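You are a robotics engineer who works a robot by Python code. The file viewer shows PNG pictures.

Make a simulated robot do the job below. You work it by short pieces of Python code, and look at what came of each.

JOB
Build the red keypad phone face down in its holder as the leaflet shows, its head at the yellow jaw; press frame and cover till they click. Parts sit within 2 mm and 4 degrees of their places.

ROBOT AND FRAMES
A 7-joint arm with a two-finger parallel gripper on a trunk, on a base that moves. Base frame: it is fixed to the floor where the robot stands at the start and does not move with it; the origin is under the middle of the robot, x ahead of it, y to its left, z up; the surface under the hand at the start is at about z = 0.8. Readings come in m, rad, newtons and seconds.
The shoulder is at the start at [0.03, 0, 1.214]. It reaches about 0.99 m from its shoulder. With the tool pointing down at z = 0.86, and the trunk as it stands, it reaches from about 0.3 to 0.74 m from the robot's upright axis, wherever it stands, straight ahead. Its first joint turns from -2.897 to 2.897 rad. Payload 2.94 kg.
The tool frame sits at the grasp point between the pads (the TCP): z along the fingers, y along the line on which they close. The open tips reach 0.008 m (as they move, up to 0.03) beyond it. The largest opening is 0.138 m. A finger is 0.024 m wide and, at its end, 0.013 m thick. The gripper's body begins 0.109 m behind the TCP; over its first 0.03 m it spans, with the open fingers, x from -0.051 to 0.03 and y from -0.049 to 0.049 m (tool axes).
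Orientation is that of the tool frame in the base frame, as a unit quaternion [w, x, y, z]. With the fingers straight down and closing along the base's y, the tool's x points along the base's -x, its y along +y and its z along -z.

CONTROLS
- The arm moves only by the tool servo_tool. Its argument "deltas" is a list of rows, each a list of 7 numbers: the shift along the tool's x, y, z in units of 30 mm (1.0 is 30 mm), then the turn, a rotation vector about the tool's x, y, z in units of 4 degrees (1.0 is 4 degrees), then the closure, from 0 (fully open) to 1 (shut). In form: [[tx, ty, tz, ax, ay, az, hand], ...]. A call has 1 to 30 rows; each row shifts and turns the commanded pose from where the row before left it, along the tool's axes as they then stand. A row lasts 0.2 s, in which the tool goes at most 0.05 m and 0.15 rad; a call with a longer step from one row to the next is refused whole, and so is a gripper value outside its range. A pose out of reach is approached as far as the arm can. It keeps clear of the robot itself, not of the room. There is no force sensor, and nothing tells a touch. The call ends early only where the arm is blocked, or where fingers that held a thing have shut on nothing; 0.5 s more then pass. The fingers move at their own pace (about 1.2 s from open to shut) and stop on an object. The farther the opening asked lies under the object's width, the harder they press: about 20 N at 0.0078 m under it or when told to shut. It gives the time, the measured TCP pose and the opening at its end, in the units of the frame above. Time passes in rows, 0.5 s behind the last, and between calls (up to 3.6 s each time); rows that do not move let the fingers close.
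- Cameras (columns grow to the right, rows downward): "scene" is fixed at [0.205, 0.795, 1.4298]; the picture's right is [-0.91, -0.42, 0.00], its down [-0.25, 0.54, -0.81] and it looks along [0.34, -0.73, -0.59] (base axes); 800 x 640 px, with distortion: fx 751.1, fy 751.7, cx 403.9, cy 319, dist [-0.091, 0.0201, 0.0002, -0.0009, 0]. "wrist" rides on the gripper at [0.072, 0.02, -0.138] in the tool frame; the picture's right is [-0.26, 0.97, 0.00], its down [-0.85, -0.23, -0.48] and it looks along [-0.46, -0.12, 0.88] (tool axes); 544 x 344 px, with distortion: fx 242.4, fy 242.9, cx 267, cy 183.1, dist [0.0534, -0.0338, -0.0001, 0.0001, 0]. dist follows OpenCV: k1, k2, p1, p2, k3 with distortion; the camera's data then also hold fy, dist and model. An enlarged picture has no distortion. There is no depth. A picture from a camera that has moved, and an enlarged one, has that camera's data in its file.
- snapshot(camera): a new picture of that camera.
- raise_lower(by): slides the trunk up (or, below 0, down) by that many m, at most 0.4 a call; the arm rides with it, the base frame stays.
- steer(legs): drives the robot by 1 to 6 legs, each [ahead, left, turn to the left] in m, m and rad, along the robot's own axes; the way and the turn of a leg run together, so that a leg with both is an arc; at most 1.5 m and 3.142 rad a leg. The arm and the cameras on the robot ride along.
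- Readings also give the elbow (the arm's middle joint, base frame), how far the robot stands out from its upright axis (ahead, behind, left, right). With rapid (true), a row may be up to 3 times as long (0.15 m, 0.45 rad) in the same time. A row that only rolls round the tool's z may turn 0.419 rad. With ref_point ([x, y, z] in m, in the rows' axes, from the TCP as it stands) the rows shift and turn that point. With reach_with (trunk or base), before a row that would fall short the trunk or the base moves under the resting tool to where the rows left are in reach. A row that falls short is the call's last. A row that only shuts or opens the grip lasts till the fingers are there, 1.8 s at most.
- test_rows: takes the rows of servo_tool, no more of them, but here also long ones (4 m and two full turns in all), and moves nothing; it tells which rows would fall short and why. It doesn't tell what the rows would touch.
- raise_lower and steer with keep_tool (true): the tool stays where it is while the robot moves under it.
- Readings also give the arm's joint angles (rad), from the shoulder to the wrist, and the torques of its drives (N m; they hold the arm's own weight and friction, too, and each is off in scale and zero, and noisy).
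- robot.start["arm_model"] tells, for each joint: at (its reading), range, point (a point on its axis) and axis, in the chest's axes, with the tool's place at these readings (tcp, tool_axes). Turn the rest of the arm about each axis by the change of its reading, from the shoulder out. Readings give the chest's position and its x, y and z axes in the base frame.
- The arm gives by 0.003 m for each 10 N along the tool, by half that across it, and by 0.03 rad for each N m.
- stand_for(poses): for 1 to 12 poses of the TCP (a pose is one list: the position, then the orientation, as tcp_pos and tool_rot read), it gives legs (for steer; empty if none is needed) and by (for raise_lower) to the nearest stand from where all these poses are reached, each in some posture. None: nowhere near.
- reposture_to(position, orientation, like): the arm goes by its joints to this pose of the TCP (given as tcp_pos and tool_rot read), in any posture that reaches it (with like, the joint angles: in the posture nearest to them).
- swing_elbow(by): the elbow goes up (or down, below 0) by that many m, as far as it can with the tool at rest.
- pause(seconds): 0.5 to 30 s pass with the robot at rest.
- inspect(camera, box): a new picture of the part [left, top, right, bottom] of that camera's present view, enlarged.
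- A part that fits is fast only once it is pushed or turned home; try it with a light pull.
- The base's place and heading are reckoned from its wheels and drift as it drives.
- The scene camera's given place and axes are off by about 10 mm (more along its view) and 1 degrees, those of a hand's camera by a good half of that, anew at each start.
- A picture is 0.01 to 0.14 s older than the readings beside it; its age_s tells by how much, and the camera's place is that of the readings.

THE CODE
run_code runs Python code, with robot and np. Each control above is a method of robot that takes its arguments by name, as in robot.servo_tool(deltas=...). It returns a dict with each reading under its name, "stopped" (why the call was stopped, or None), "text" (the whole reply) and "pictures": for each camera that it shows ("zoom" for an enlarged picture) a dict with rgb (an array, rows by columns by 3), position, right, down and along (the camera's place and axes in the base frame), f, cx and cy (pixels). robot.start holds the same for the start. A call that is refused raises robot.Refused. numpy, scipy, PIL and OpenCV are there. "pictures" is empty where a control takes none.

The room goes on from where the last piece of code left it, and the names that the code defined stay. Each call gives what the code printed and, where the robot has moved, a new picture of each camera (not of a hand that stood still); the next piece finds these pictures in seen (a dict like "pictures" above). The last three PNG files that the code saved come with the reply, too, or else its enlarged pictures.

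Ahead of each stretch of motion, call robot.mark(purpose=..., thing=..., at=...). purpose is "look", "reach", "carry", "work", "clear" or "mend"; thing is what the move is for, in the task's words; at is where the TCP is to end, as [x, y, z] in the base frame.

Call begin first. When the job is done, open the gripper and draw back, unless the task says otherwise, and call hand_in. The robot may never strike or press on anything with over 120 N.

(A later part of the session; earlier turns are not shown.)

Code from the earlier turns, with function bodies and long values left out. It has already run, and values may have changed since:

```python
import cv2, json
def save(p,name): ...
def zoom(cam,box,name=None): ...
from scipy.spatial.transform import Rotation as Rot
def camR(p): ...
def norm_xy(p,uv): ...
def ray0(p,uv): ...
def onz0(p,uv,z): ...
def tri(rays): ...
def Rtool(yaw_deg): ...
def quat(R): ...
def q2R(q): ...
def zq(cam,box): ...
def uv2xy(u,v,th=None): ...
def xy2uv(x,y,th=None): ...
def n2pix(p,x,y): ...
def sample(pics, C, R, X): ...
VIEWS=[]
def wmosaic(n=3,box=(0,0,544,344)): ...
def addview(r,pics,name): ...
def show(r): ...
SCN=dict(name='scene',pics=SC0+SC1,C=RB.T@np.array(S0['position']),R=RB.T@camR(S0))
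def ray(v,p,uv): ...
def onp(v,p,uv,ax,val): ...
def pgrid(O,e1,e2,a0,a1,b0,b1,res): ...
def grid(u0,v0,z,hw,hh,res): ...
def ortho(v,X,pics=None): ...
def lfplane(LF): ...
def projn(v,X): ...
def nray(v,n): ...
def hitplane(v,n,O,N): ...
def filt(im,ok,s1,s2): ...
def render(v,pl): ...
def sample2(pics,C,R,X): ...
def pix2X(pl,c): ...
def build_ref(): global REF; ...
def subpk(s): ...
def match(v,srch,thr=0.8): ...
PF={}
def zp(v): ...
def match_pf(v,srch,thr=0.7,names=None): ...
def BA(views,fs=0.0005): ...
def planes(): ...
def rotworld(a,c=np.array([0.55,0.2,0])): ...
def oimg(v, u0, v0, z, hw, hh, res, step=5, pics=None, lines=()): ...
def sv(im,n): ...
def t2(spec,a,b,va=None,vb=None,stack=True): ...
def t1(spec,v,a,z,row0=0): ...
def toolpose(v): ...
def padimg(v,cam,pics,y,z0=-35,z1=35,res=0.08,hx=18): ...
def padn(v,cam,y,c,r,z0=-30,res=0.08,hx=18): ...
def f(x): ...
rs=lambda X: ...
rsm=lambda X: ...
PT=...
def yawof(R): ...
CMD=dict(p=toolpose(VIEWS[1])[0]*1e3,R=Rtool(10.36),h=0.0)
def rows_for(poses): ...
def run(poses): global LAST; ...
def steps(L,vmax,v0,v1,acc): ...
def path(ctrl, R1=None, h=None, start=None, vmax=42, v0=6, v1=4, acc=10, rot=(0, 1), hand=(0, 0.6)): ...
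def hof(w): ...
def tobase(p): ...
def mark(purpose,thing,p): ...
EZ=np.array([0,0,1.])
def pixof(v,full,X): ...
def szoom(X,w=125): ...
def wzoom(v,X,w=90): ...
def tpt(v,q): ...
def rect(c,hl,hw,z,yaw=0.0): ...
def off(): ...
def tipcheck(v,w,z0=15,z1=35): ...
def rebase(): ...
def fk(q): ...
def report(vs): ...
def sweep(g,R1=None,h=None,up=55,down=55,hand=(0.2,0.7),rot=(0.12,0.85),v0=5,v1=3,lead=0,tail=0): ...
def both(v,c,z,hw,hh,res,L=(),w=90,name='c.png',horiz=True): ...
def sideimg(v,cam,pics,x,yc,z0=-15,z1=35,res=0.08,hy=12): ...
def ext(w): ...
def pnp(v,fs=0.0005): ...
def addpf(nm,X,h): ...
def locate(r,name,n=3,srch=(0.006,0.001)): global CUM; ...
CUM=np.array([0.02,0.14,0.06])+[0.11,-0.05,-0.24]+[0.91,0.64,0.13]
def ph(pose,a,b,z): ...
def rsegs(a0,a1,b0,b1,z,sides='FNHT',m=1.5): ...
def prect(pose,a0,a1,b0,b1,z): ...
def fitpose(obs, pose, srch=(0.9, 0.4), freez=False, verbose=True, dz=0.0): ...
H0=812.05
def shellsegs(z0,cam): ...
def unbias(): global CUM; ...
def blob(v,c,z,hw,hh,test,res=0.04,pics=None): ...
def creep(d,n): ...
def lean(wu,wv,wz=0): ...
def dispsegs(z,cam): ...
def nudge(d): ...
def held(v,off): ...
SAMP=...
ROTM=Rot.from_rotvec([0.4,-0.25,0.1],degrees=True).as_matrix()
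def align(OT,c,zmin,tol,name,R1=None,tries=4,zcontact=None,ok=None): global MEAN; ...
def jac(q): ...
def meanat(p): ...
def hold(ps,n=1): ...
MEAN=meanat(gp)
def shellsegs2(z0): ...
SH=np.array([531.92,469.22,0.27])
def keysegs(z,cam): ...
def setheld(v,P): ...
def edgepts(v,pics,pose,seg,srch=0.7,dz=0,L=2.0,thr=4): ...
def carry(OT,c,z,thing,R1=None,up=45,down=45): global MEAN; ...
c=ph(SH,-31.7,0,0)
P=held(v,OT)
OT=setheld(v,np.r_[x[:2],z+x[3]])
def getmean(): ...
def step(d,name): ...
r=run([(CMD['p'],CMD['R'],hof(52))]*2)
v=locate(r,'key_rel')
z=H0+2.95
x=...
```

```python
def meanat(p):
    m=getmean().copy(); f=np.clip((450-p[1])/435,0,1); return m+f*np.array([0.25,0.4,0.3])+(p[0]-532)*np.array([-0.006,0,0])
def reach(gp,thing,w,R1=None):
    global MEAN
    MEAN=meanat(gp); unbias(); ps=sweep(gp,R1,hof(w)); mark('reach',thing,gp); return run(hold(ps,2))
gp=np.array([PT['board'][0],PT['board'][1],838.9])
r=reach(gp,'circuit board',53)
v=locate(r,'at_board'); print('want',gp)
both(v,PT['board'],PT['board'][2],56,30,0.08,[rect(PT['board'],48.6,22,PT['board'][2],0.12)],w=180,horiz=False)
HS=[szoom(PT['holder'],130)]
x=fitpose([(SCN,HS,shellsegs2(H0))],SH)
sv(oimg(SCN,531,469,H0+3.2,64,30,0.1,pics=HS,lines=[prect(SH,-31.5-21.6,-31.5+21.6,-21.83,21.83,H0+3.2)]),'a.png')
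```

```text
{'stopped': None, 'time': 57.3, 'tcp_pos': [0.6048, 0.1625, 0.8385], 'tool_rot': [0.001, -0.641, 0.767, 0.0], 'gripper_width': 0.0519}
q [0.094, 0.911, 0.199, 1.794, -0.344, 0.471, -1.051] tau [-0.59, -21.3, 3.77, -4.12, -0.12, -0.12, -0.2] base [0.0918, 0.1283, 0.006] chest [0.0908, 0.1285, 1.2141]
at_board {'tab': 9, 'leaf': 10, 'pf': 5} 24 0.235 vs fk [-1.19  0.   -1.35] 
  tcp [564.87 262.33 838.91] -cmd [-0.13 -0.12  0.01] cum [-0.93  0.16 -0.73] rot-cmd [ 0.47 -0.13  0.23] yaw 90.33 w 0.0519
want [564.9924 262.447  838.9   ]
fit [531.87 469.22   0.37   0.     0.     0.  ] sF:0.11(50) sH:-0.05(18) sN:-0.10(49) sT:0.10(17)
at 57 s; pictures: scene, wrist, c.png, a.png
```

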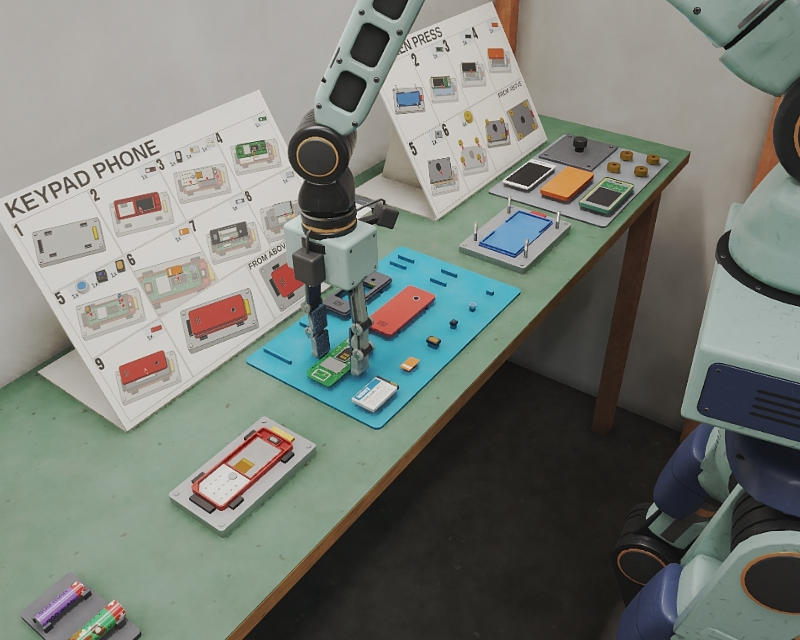

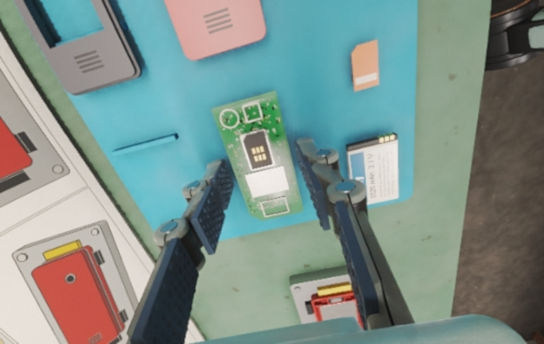

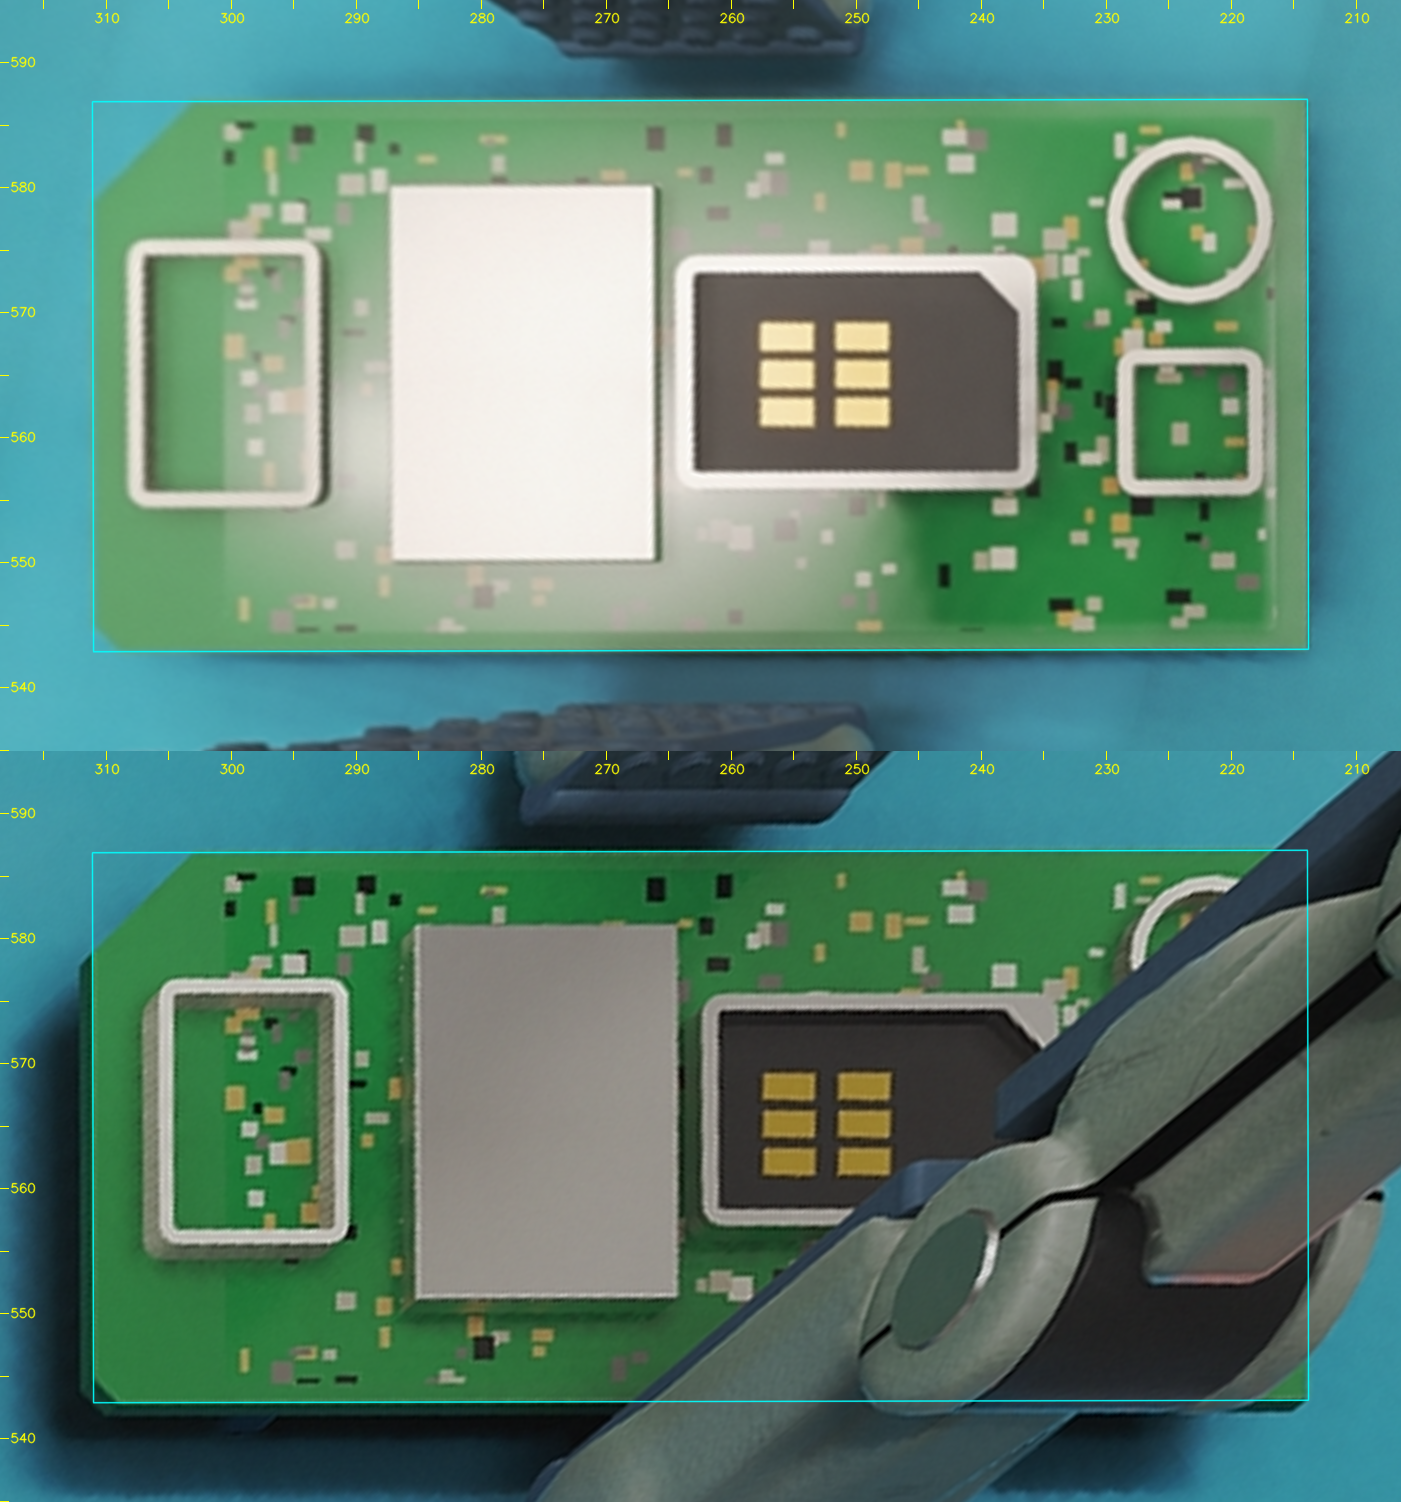

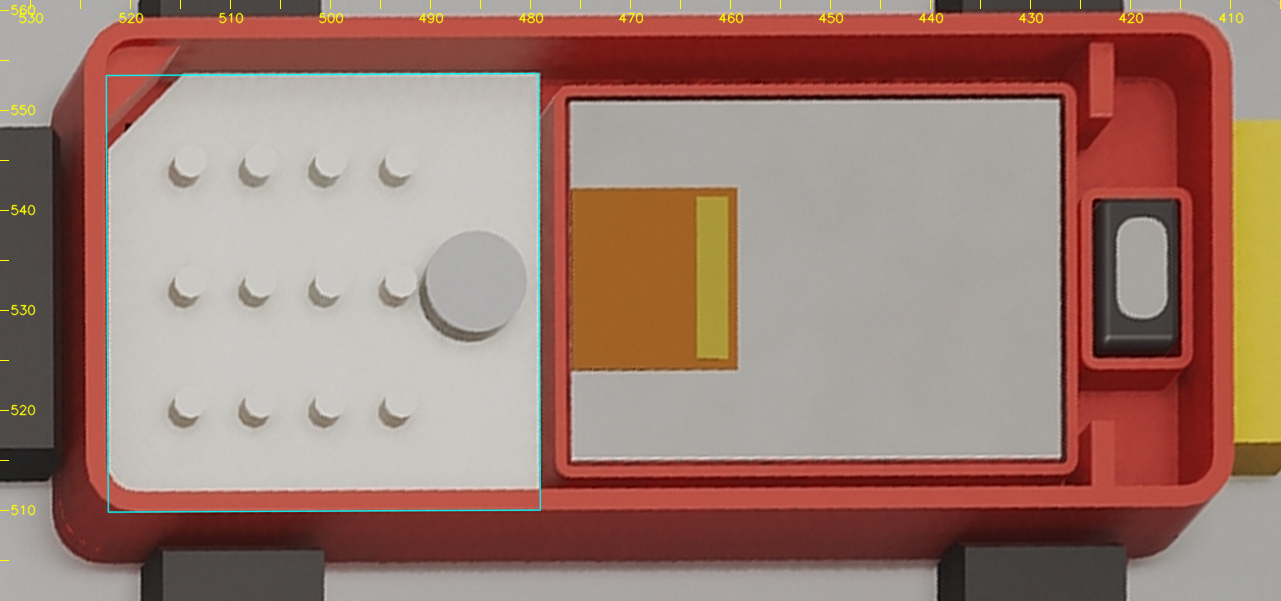

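```python
SH=np.array([531.87,469.2,0.35])
def boardsegs(z,cam):
    hl,hw=48.55,21.97
    S=[((-38,hw),(-14,hw),z,'F'),((-hl,-18),(-hl,12),z,'T')]+rsegs(-23.95,-3.05,-15,15,z+1.45,'FT')
    if cam=='w': return S+[((14,hw),(46,hw),z,'F'),((14,-hw),(46,-hw),z,'N'),((hl,-20),(hl,20),z,'H')]+rsegs(0.17,25.97,-7.87,7.87,z+1.55,'NH',3.5)+rsegs(34.94,44.14,-8.6,0.6,z+1.55,'NH')
    return S+[((-44,-hw),(-16,-hw),z,'N'),((14,hw),(30,hw),z,'F')]+rsegs(0.17,25.97,-7.87,7.87,z+1.55,'T',1)
zb=PT['board'][2]
x=fitpose([(v,zp(v),boardsegs(zb,'w')),(SCN,v['s'],boardsegs(zb,'s'))],np.r_[PT['board'][:2],0.12],freez=2,srch=(0.5,0.3))
for k in('pads','pcb1','pcb2','pcb3'): PF.pop(k)
r=run([(CMD['p'],CMD['R'],hof(47.5)),(CMD['p'],CMD['R'],hof(39.5)),(CMD['p'],CMD['R'],hof(39.5))])
v=locate(r,'grip_board')
both(v,PT['board'],zb,56,30,0.1,[rect(PT['board'],48.6,22,zb,0.12)],w=180,horiz=False)
x=fitpose([(v,zp(v),boardsegs(zb,'w')),(SCN,v['s'],boardsegs(zb,'s'))],np.r_[v['p'][0],PT['board'][1],0.2],freez=2,srch=(0.9,0.7,0.5,0.3))
OT=setheld(v,np.r_[x[:2],zb+x[3]]); print(OT)
```

```text
fit [565.03 262.48   0.13  -0.07   0.04   0.41] wF:0.10(12) wT:-0.04(15) wF:-0.15(8) wT:0.07(13) wF:0.08(16) wN:-0.10(16) wH:0.00(20) wN:-0.00(9) wH:-0.04(4) wN:0.02(3) wH:-0.05(3) sF:0.01(12) sT:0.02(15) sF:-0.09(8) sT:-0.04(13) sN:-0.00(14) sF:0.02(8) sT:-0.03(6)
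{'stopped': None, 'time': 58.5, 'tcp_pos': [0.6049, 0.1624, 0.8383], 'tool_rot': [0.001, -0.641, 0.767, 0.0], 'gripper_width': 0.0442}
q [0.094, 0.911, 0.197, 1.794, -0.344, 0.471, -1.051] tau [-0.44, -22.17, 3.5, -3.86, -0.06, 0.04, -0.19] base [0.0918, 0.1283, 0.006] chest [0.0908, 0.1286, 1.2142]
grip_board {'tab': 10, 'leaf': 10, 'pf': 3} 23 0.25 vs fk [-0.06  1.07 -0.01] 
  tcp [565.01 262.23 838.78] -cmd [ 0.14 -0.1  -0.13] cum [-0.79  0.06 -0.86] rot-cmd [ 0.46 -0.16  0.23] yaw 90.33 w 0.0442
fit [565.01 262.45   0.15   0.08   0.03  -0.43] wF:0.08(12) wT:-0.03(15) wF:-0.12(8) wT:0.08(13) wF:0.02(16) wN:-0.07(16) wH:0.01(20) wN:0.02(9) wH:-0.04(4) wN:0.05(3) wH:-0.06(3) sF:0.01(12) sT:0.04(15) sF:-0.07(8) sT:-0.05(13) sN:-0.00(14) sF:0.03(8) sT:-0.04(6)
[-0.0137  0.0762 26.2437]
at 59 s; pictures: scene, wrist, c.png
```

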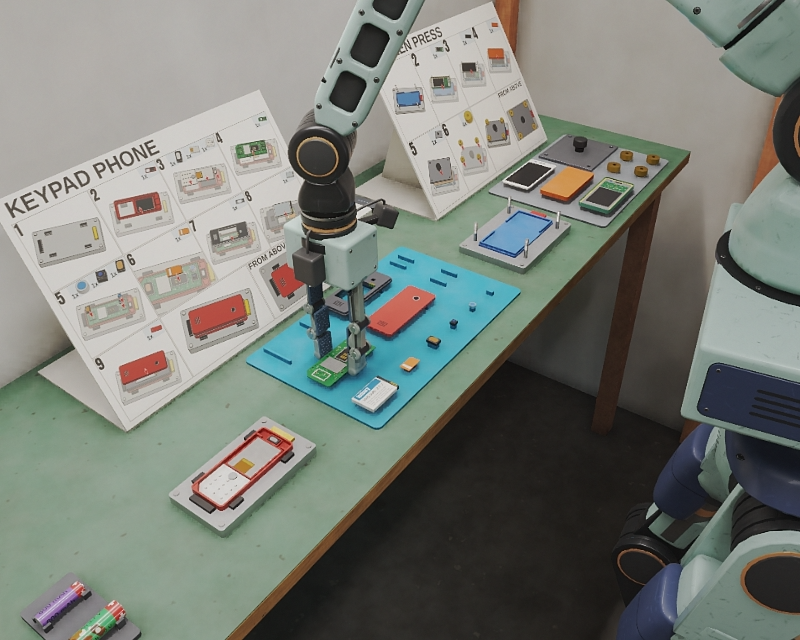

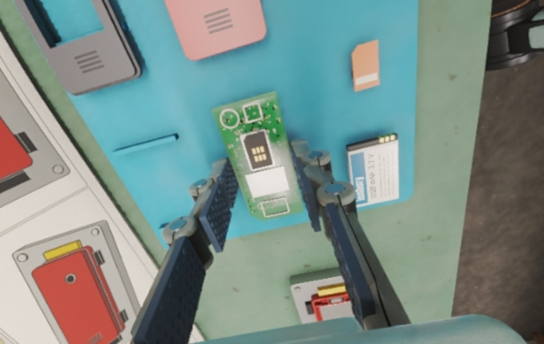

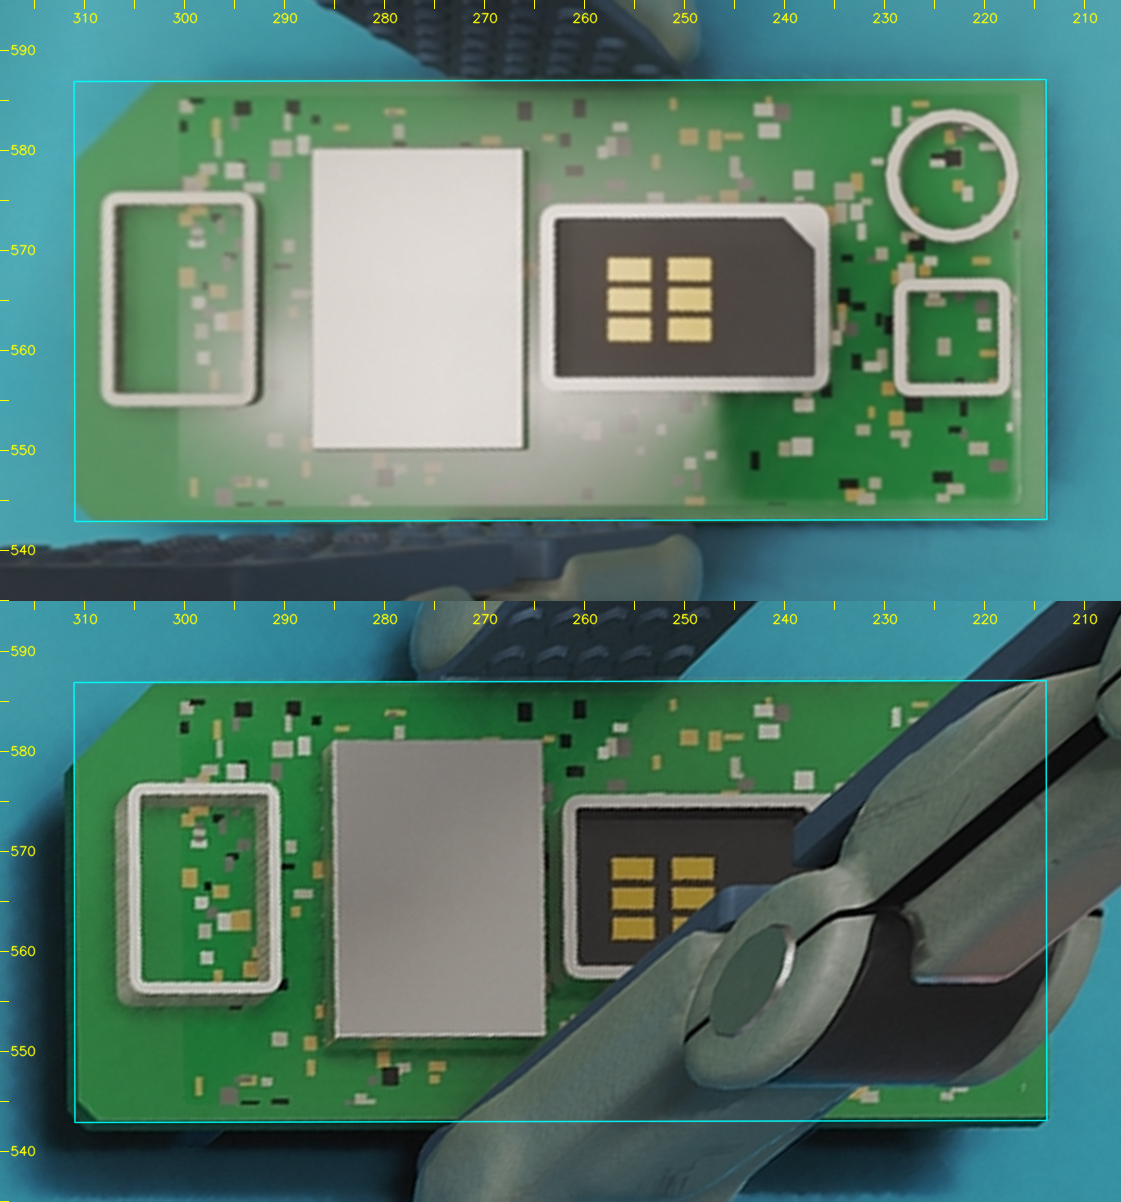

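```python
stopsegs=[((43.43,16),(43.43,21.5),H0+5.9,'S'),((43.43,-20),(43.43,-16),H0+5.9,'S')]
fitpose([(SCN,HS,shellsegs2(H0)+stopsegs)],SH,srch=(0.5,0.3))
w=[w for w in VIEWS if w['name']=='key_rel'][0]
fitpose([(w,zp(w),shellsegs2(H0)+stopsegs)],SH,srch=(0.5,0.3))
c=ph(SH,-5.78,0,0)
r=carry(OT,c,851.0,'circuit board',R1=Rtool(90.42))
v=locate(r,'board_over'); SAMP.append(CUM.copy())
P=held(v,OT); z=P[2]; print('held',P[:2]-c[:2])
both(v,c,z,56,30,0.1,[prect(SH,-54.98,43.43,-22.47,22.47,z)],w=180,horiz=False)
x=fitpose([(v,zp(v),boardsegs(z,'w')),(SCN,v['s'],boardsegs(z,'s')[:5])],np.r_[P[:2],0.3],freez=2,srch=(0.7,0.5,0.3)); print(x[:2]-c[:2])
```

```text
fit [531.87 469.21   0.36   0.     0.     0.  ] sF:0.11(50) sH:-0.07(18) sN:-0.10(49) sT:0.09(17) sS:0.09(2) sS:0.05(2)
fit [531.86 469.44   0.22   0.     0.     0.  ] wF:0.09(50) wH:0.06(18) wN:-0.13(50) wT:-0.07(18) wS:0.32(2) wS:-0.01(1)
{'stopped': None, 'time': 61.4, 'tcp_pos': [0.6092, 0.375, 0.8505], 'tool_rot': [0.001, -0.641, 0.767, 0.0], 'gripper_width': 0.0442}
q [-0.314, 0.988, 0.213, 1.548, -0.297, 0.639, -0.716] tau [-0.6, -24.61, 4.07, -4.91, -0.06, 0.12, -0.26] base [0.0918, 0.1283, 0.006] chest [0.0908, 0.1286, 1.2142]
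board_over {'tab': 17, 'leaf': 1, 'pf': 0} 18 0.298 vs fk [ 0.94 -0.41  0.46] 
  tcp [531.25 473.82 850.96] -cmd [-0.54 -0.96 -0.04] cum [-1.26 -0.85 -0.91] rot-cmd [ 0.48 -0.13 -0.1 ] yaw 90.32 w 0.0442
held [-0.6006 -0.9251]
fit [531.19 474.05   0.23   0.    -0.26  -0.47] wF:0.14(12) wT:-0.05(15) wF:-0.04(8) wT:0.03(13) wF:0.09(16) wN:-0.11(16) wH:0.02(20) wN:0.05(9) wH:-0.07(4) wN:0.03(3) wH:-0.03(3) sF:-0.01(12) sT:0.01(15) sF:-0.11(8) sT:-0.01(13) sN:-0.02(14)
[-0.6463 -0.9276]
at 61 s; pictures: scene, wrist, c.png
```

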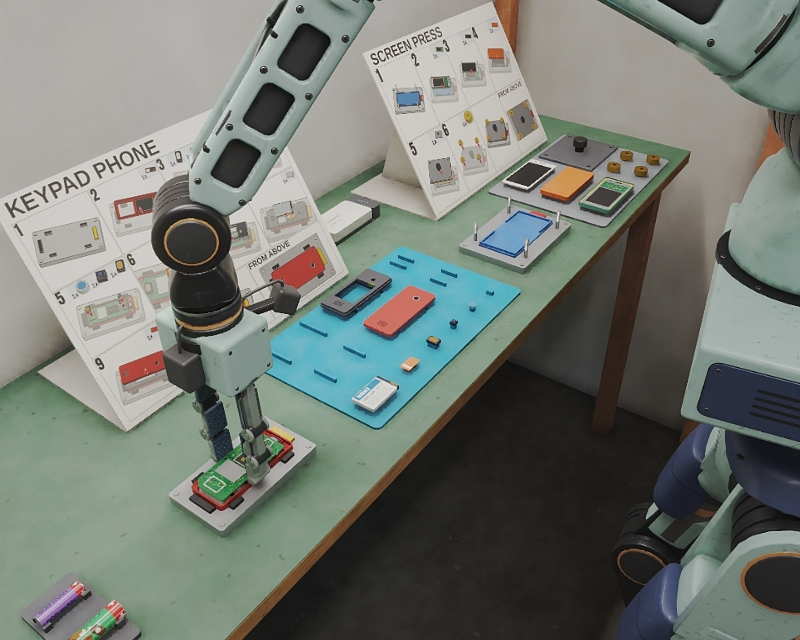

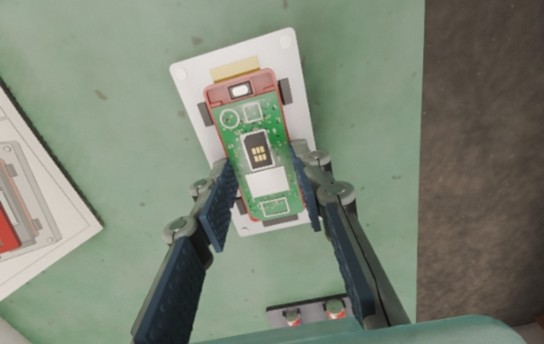

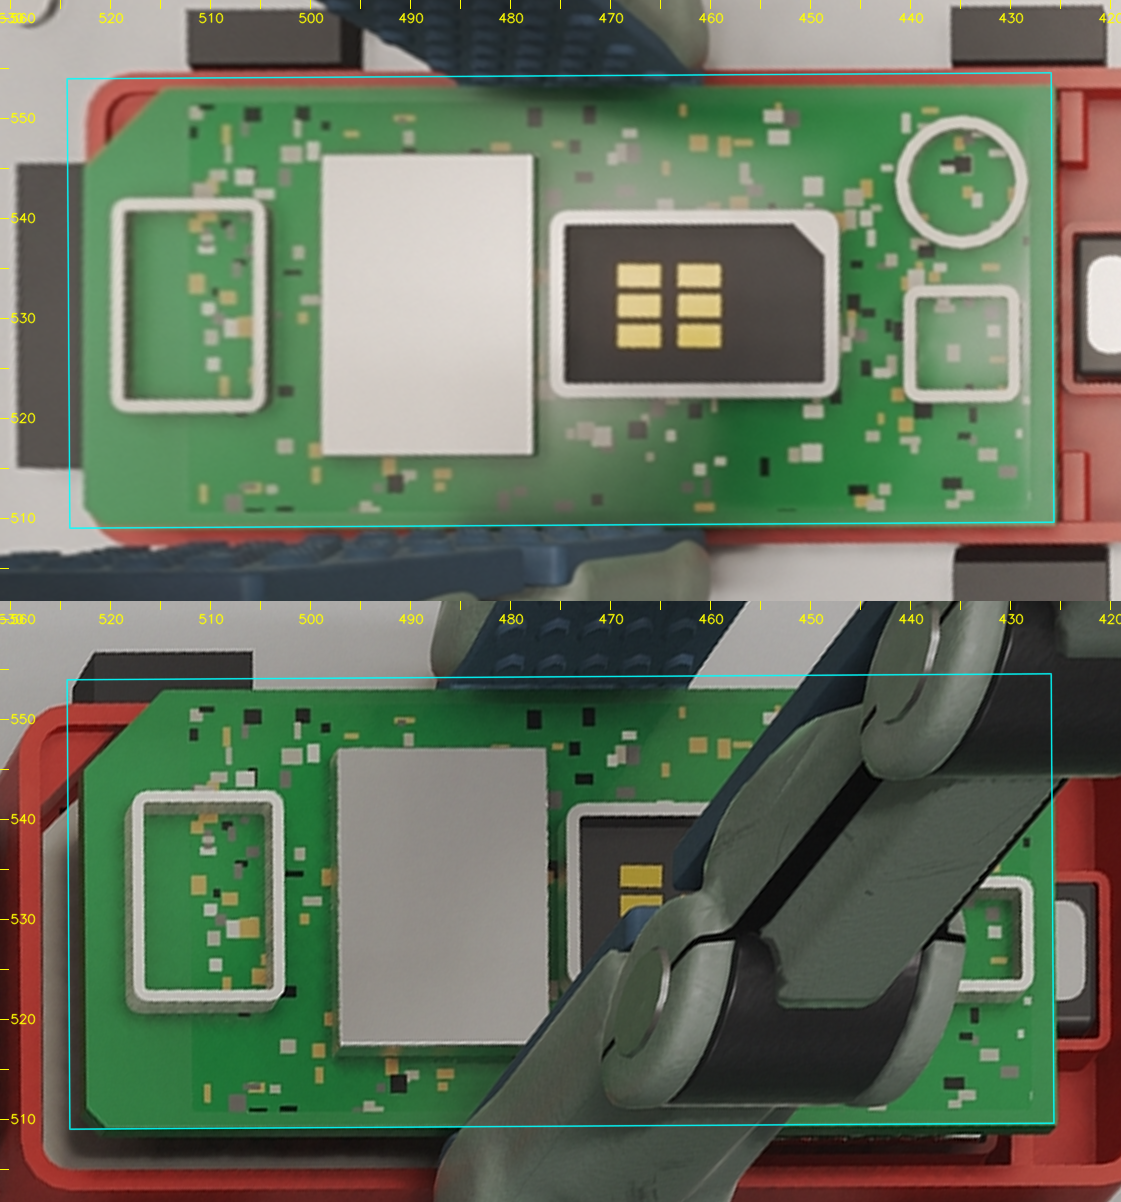

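```python
OT=setheld(v,np.r_[x[:2],z+x[3]])
SH=np.array([531.87,469.3,0.29]); c=ph(SH,-5.72,0,0)
v=step([0.5,0.75,-0.3],'board_a')
z=held(v,OT)[2]; both(v,c,z,56,30,0.125,[prect(SH,-54.98,43.5,-22.47,22.47,z)],w=180,horiz=False)
```

```text
{'stopped': None, 'time': 62.3, 'tcp_pos': [0.6104, 0.3759, 0.8509], 'tool_rot': [0.001, -0.641, 0.767, 0.0], 'gripper_width': 0.0442}
q [-0.312, 0.99, 0.215, 1.543, -0.297, 0.642, -0.716] tau [-0.5, -24.7, 3.54, -4.56, -0.06, 0.0, -0.22] base [0.0918, 0.1283, 0.006] chest [0.0908, 0.1286, 1.2142]
board_a {'tab': 18, 'leaf': 1, 'pf': 0} 19 0.23 vs fk [-0.34 -0.02 -0.17] 
  tcp [532.04 474.36 850.98] -cmd [ 0.29 -0.21  0.32] cum [-0.98 -1.07 -0.59] rot-cmd [ 0.45 -0.12 -0.09] yaw 90.32 w 0.0442
held [ 0.13 -0.44] z 850.98
at 62 s; pictures: scene, wrist, c.png
```

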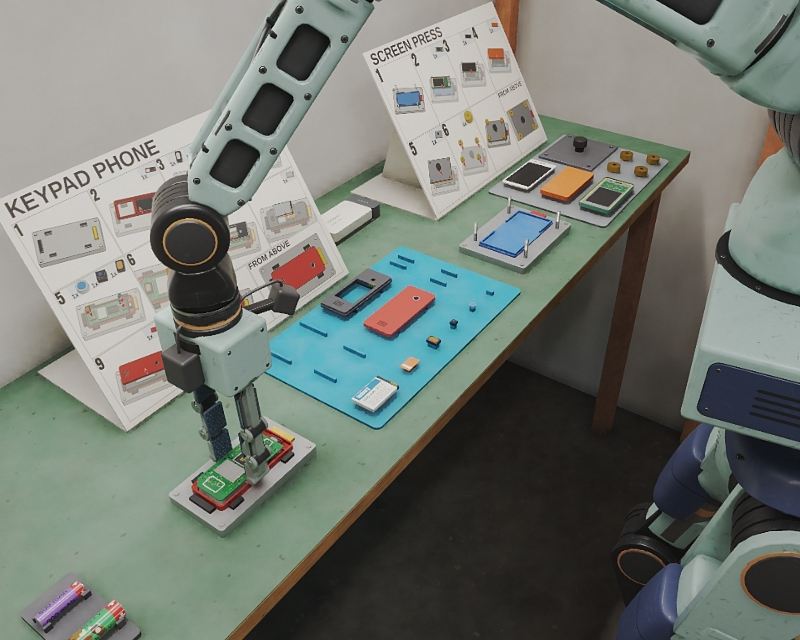

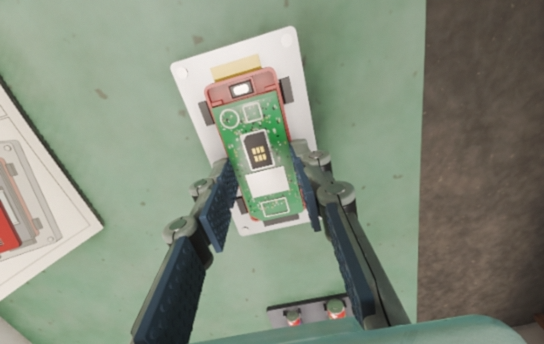

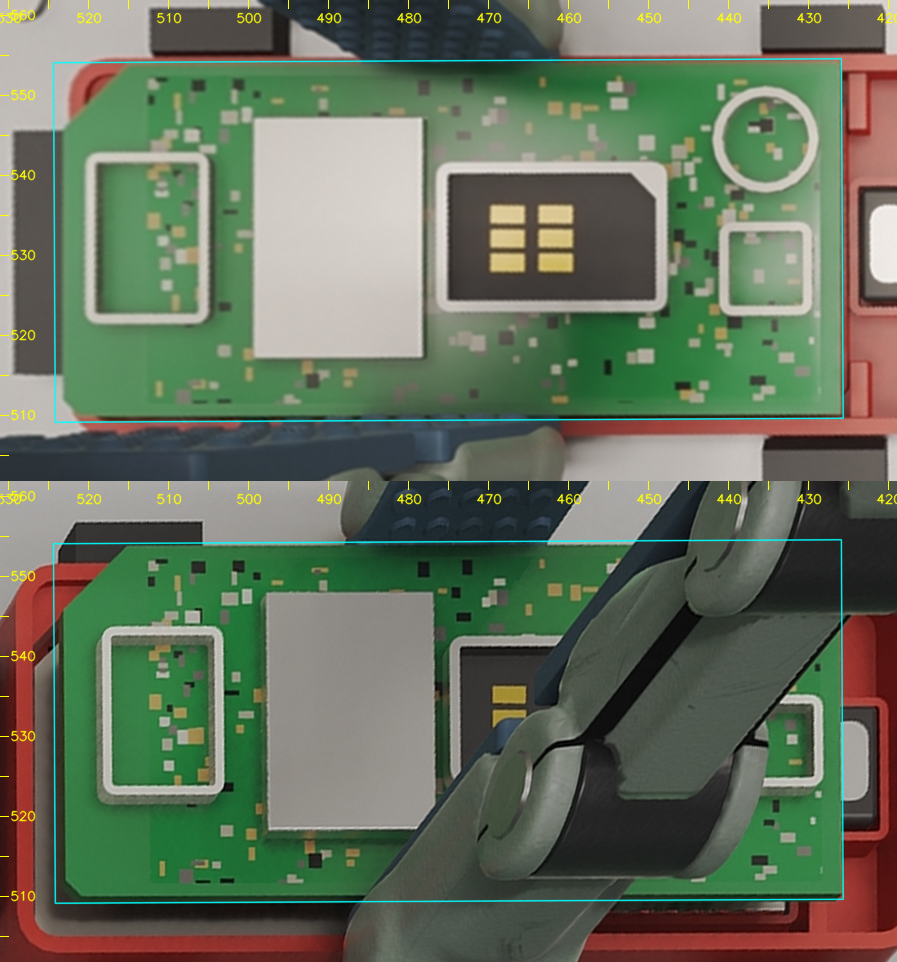

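```python
P=held(v,OT)
e1=np.vstack([edgepts(v,zp(v),SH,s,0.4,L=1.3) for s in stopsegs]); print('stop v',e1[:,:2].round(2).tolist())
e2=edgepts(v,zp(v),np.r_[P[:2],0.23],((48.55,-21),(48.55,21),P[2]-0.12,'H'),0.4,L=4); print('edge v',e2[:,:2].round(2).tolist())
marg=np.median(e2[:,1])-np.median(e1[:,1]); print(marg)
if marg>0.15:
    mark('clear','circuit board',CMD['p'])
    r=run([(CMD['p'],CMD['R'],hof(52))]*2)
    v=locate(r,'board_rel')
    z=H0+5.85
    both(v,c,z,56,30,0.1,[prect(SH,-5.72-48.55,-5.72+48.55,-21.97,21.97,z)],w=180,horiz=False)
    x=fitpose([(v,zp(v),boardsegs(z,'w')[2:4]+boardsegs(z,'w')[6:]),(SCN,v['s'],boardsegs(z,'s')[0:1]+boardsegs(z,'s')[2:4])],np.r_[P[:2],0.25],freez=1,srch=(0.7,0.5,0.3)); print(x[:2]-c[:2])
```

```text
stop v [[548.77, 425.86], [550.17, 425.84], [551.57, 425.83], [552.95, 425.83], [512.75, 425.61], [514.11, 425.71], [515.45, 425.69]]
edge v [[513.27, 425.98], [517.49, 426.01], [521.69, 426.02], [525.89, 426.06], [530.09, 426.06], [534.29, 426.06], [538.49, 426.05], [542.69, 426.04], [546.89, 426.07], [551.09, 425.99]]
0.2201303836602051
{'stopped': None, 'time': 63.1, 'tcp_pos': [0.6104, 0.3759, 0.8509], 'tool_rot': [0.001, -0.641, 0.767, 0.0], 'gripper_width': 0.0524}
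q [-0.312, 0.99, 0.215, 1.543, -0.297, 0.642, -0.716] tau [-0.51, -24.33, 3.92, -4.75, 0.0, -0.07, -0.19] base [0.0918, 0.1283, 0.006] chest [0.0908, 0.1286, 1.2142]
board_rel {'tab': 15, 'leaf': 1, 'pf': 0} 15 0.211 vs fk [-0.01  0.04  0.06] 
  tcp [532.03 474.39 851.04] -cmd [-0.01  0.04  0.06] cum [-0.99 -1.03 -0.53] rot-cmd [ 0.44 -0.13 -0.1 ] yaw 90.32 w 0.0524
fit [531.69 474.45   0.3    0.09   0.     0.  ] wF:-0.08(8) wT:0.04(13) wH:-0.05(20) wN:0.03(9) wH:-0.03(4) wN:0.03(3) wH:0.00(3) sF:0.07(11) sF:-0.08(8) sT:0.02(13)
[-0.1497 -0.5668]
at 63 s; pictures: scene, wrist, c.png
```

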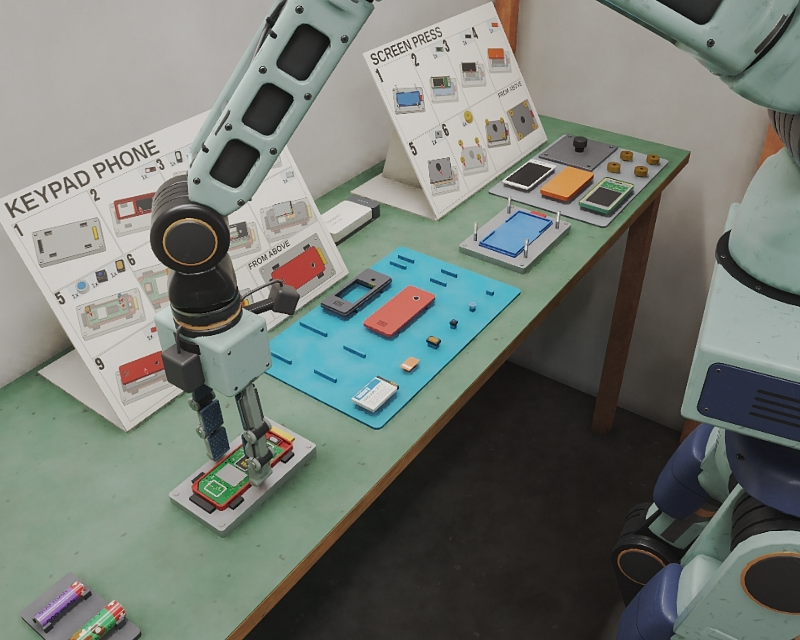

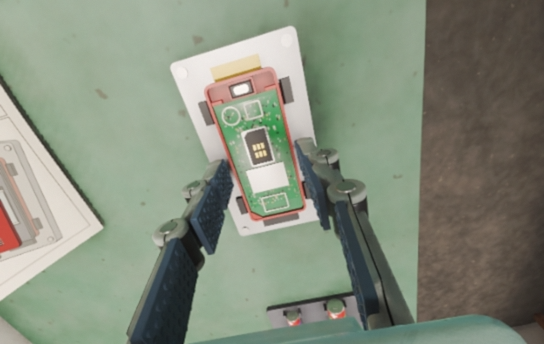

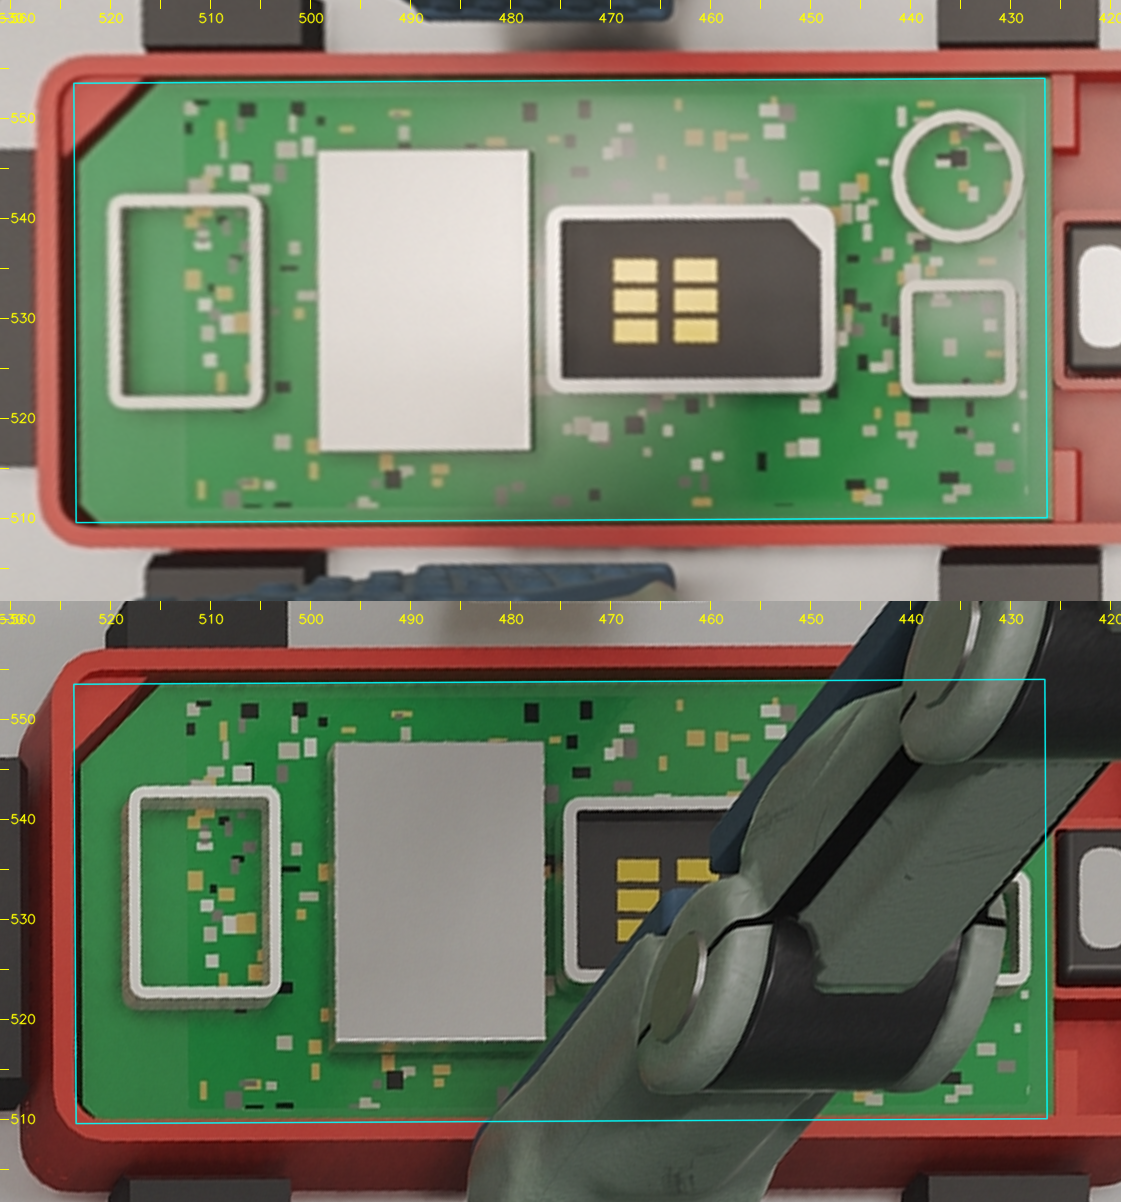

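```python
vb=v
gp=np.array([PT['vib'][0],PT['vib'][1],840.0])
r=reach(gp,'round vibration motor',19)
v=locate(r,'at_vib'); print('want',gp)
both(v,PT['vib'],PT['vib'][2],20,20,0.06,[rect(PT['vib'],5,5,PT['vib'][2])])
blue=lambda im:(im[...,2]-im[...,0]>25)
HS=[szoom(PT['holder'],130)]
z=H0+5.9
def pockets(z,cam):
    s=rsegs(-23.95,-3.05,-15,15,z+1.45,'FT' if cam=='w' else 'FH')
    for a0,a1,b0,b1,m in [(0.17,25.97,-7.87,7.87,3.5),(34.94,44.14,-8.6,0.6,1.5),(-43.39,-30.59,-9.42,9.38,1.5)]:
        s+=rsegs(a0,a1,b0,b1,z+1.55,'NHFT',m)
    return s
x=fitpose([(vb,zp(vb),pockets(z,'w')),(SCN,HS,pockets(z,'s'))],[531.69,474.45,0.3],freez=2,srch=(0.5,0.3))
BD=x[:3].copy(); ZB=z+x[3]
def circ(c,r,z): return [np.r_[c[0]+r*np.cos(t),c[1]+r*np.sin(t),z] for t in np.linspace(0,2*np.pi,40)]
LP=[prect(BD,*q,ZB+1.55) for q in[(0.17,25.97,-7.87,7.87),(34.94,44.14,-8.6,0.6),(-43.39,-30.59,-9.42,9.38)]]+[circ(ph(BD,39.5,12.03,0),5.4,ZB+1.55)]
sv(np.vstack([oimg(SCN,532,469,ZB+1.55,60,27,0.08,pics=HS,lines=LP),oimg(vb,532,469,ZB+1.55,60,27,0.08,lines=LP)]),'a.png')
```

```text
{'stopped': None, 'time': 67.0, 'tcp_pos': [0.4904, -0.0233, 0.8383], 'tool_rot': [-0.001, -0.643, 0.765, -0.001], 'gripper_width': 0.0185}
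q [0.541, 0.801, 0.168, 2.1, -0.469, 0.276, -1.361] tau [-0.92, -19.76, 3.21, -2.94, -0.05, -0.13, -0.12] base [0.0918, 0.1283, 0.006] chest [0.0908, 0.1286, 1.2142]
at_vib {'tab': 5, 'leaf': 6, 'pf': 2} 13 0.199 vs fk [ 0.46 -0.11  0.1 ] 
  tcp [486.89  59.64 840.26] -cmd [-0.71 -0.49  0.26] cum [-1.15 -0.65 -0.25] rot-cmd [ 0.14 -0.29  0.09] yaw 90.51 w 0.0185
want [487.5949  60.127  840.    ]
fit [531.72 474.44   0.31   0.08   0.03   0.27] wF:-0.12(8) wT:0.04(13) wN:-0.01(9) wH:-0.03(4) wF:0.04(9) wT:-0.01(4) wN:-0.01(3) wH:-0.01(3) wF:0.07(3) wT:-0.02(3) wN:0.07(4) wH:-0.06(7) wF:0.05(4) wT:-0.02(7) sF:-0.10(8) sH:-0.00(13) sN:-0.06(9) sH:0.02(4) sF:0.05(9) sT:-0.07(4) sN:-0.02(3) sH:0.06(3) sF:0.03(3) sT:-0.00(3) sN:0.00(4) sH:0.06(7) sF:0.04(4) sT:-0.01(7)
at 67 s; pictures: scene, wrist, c.png, a.png
```

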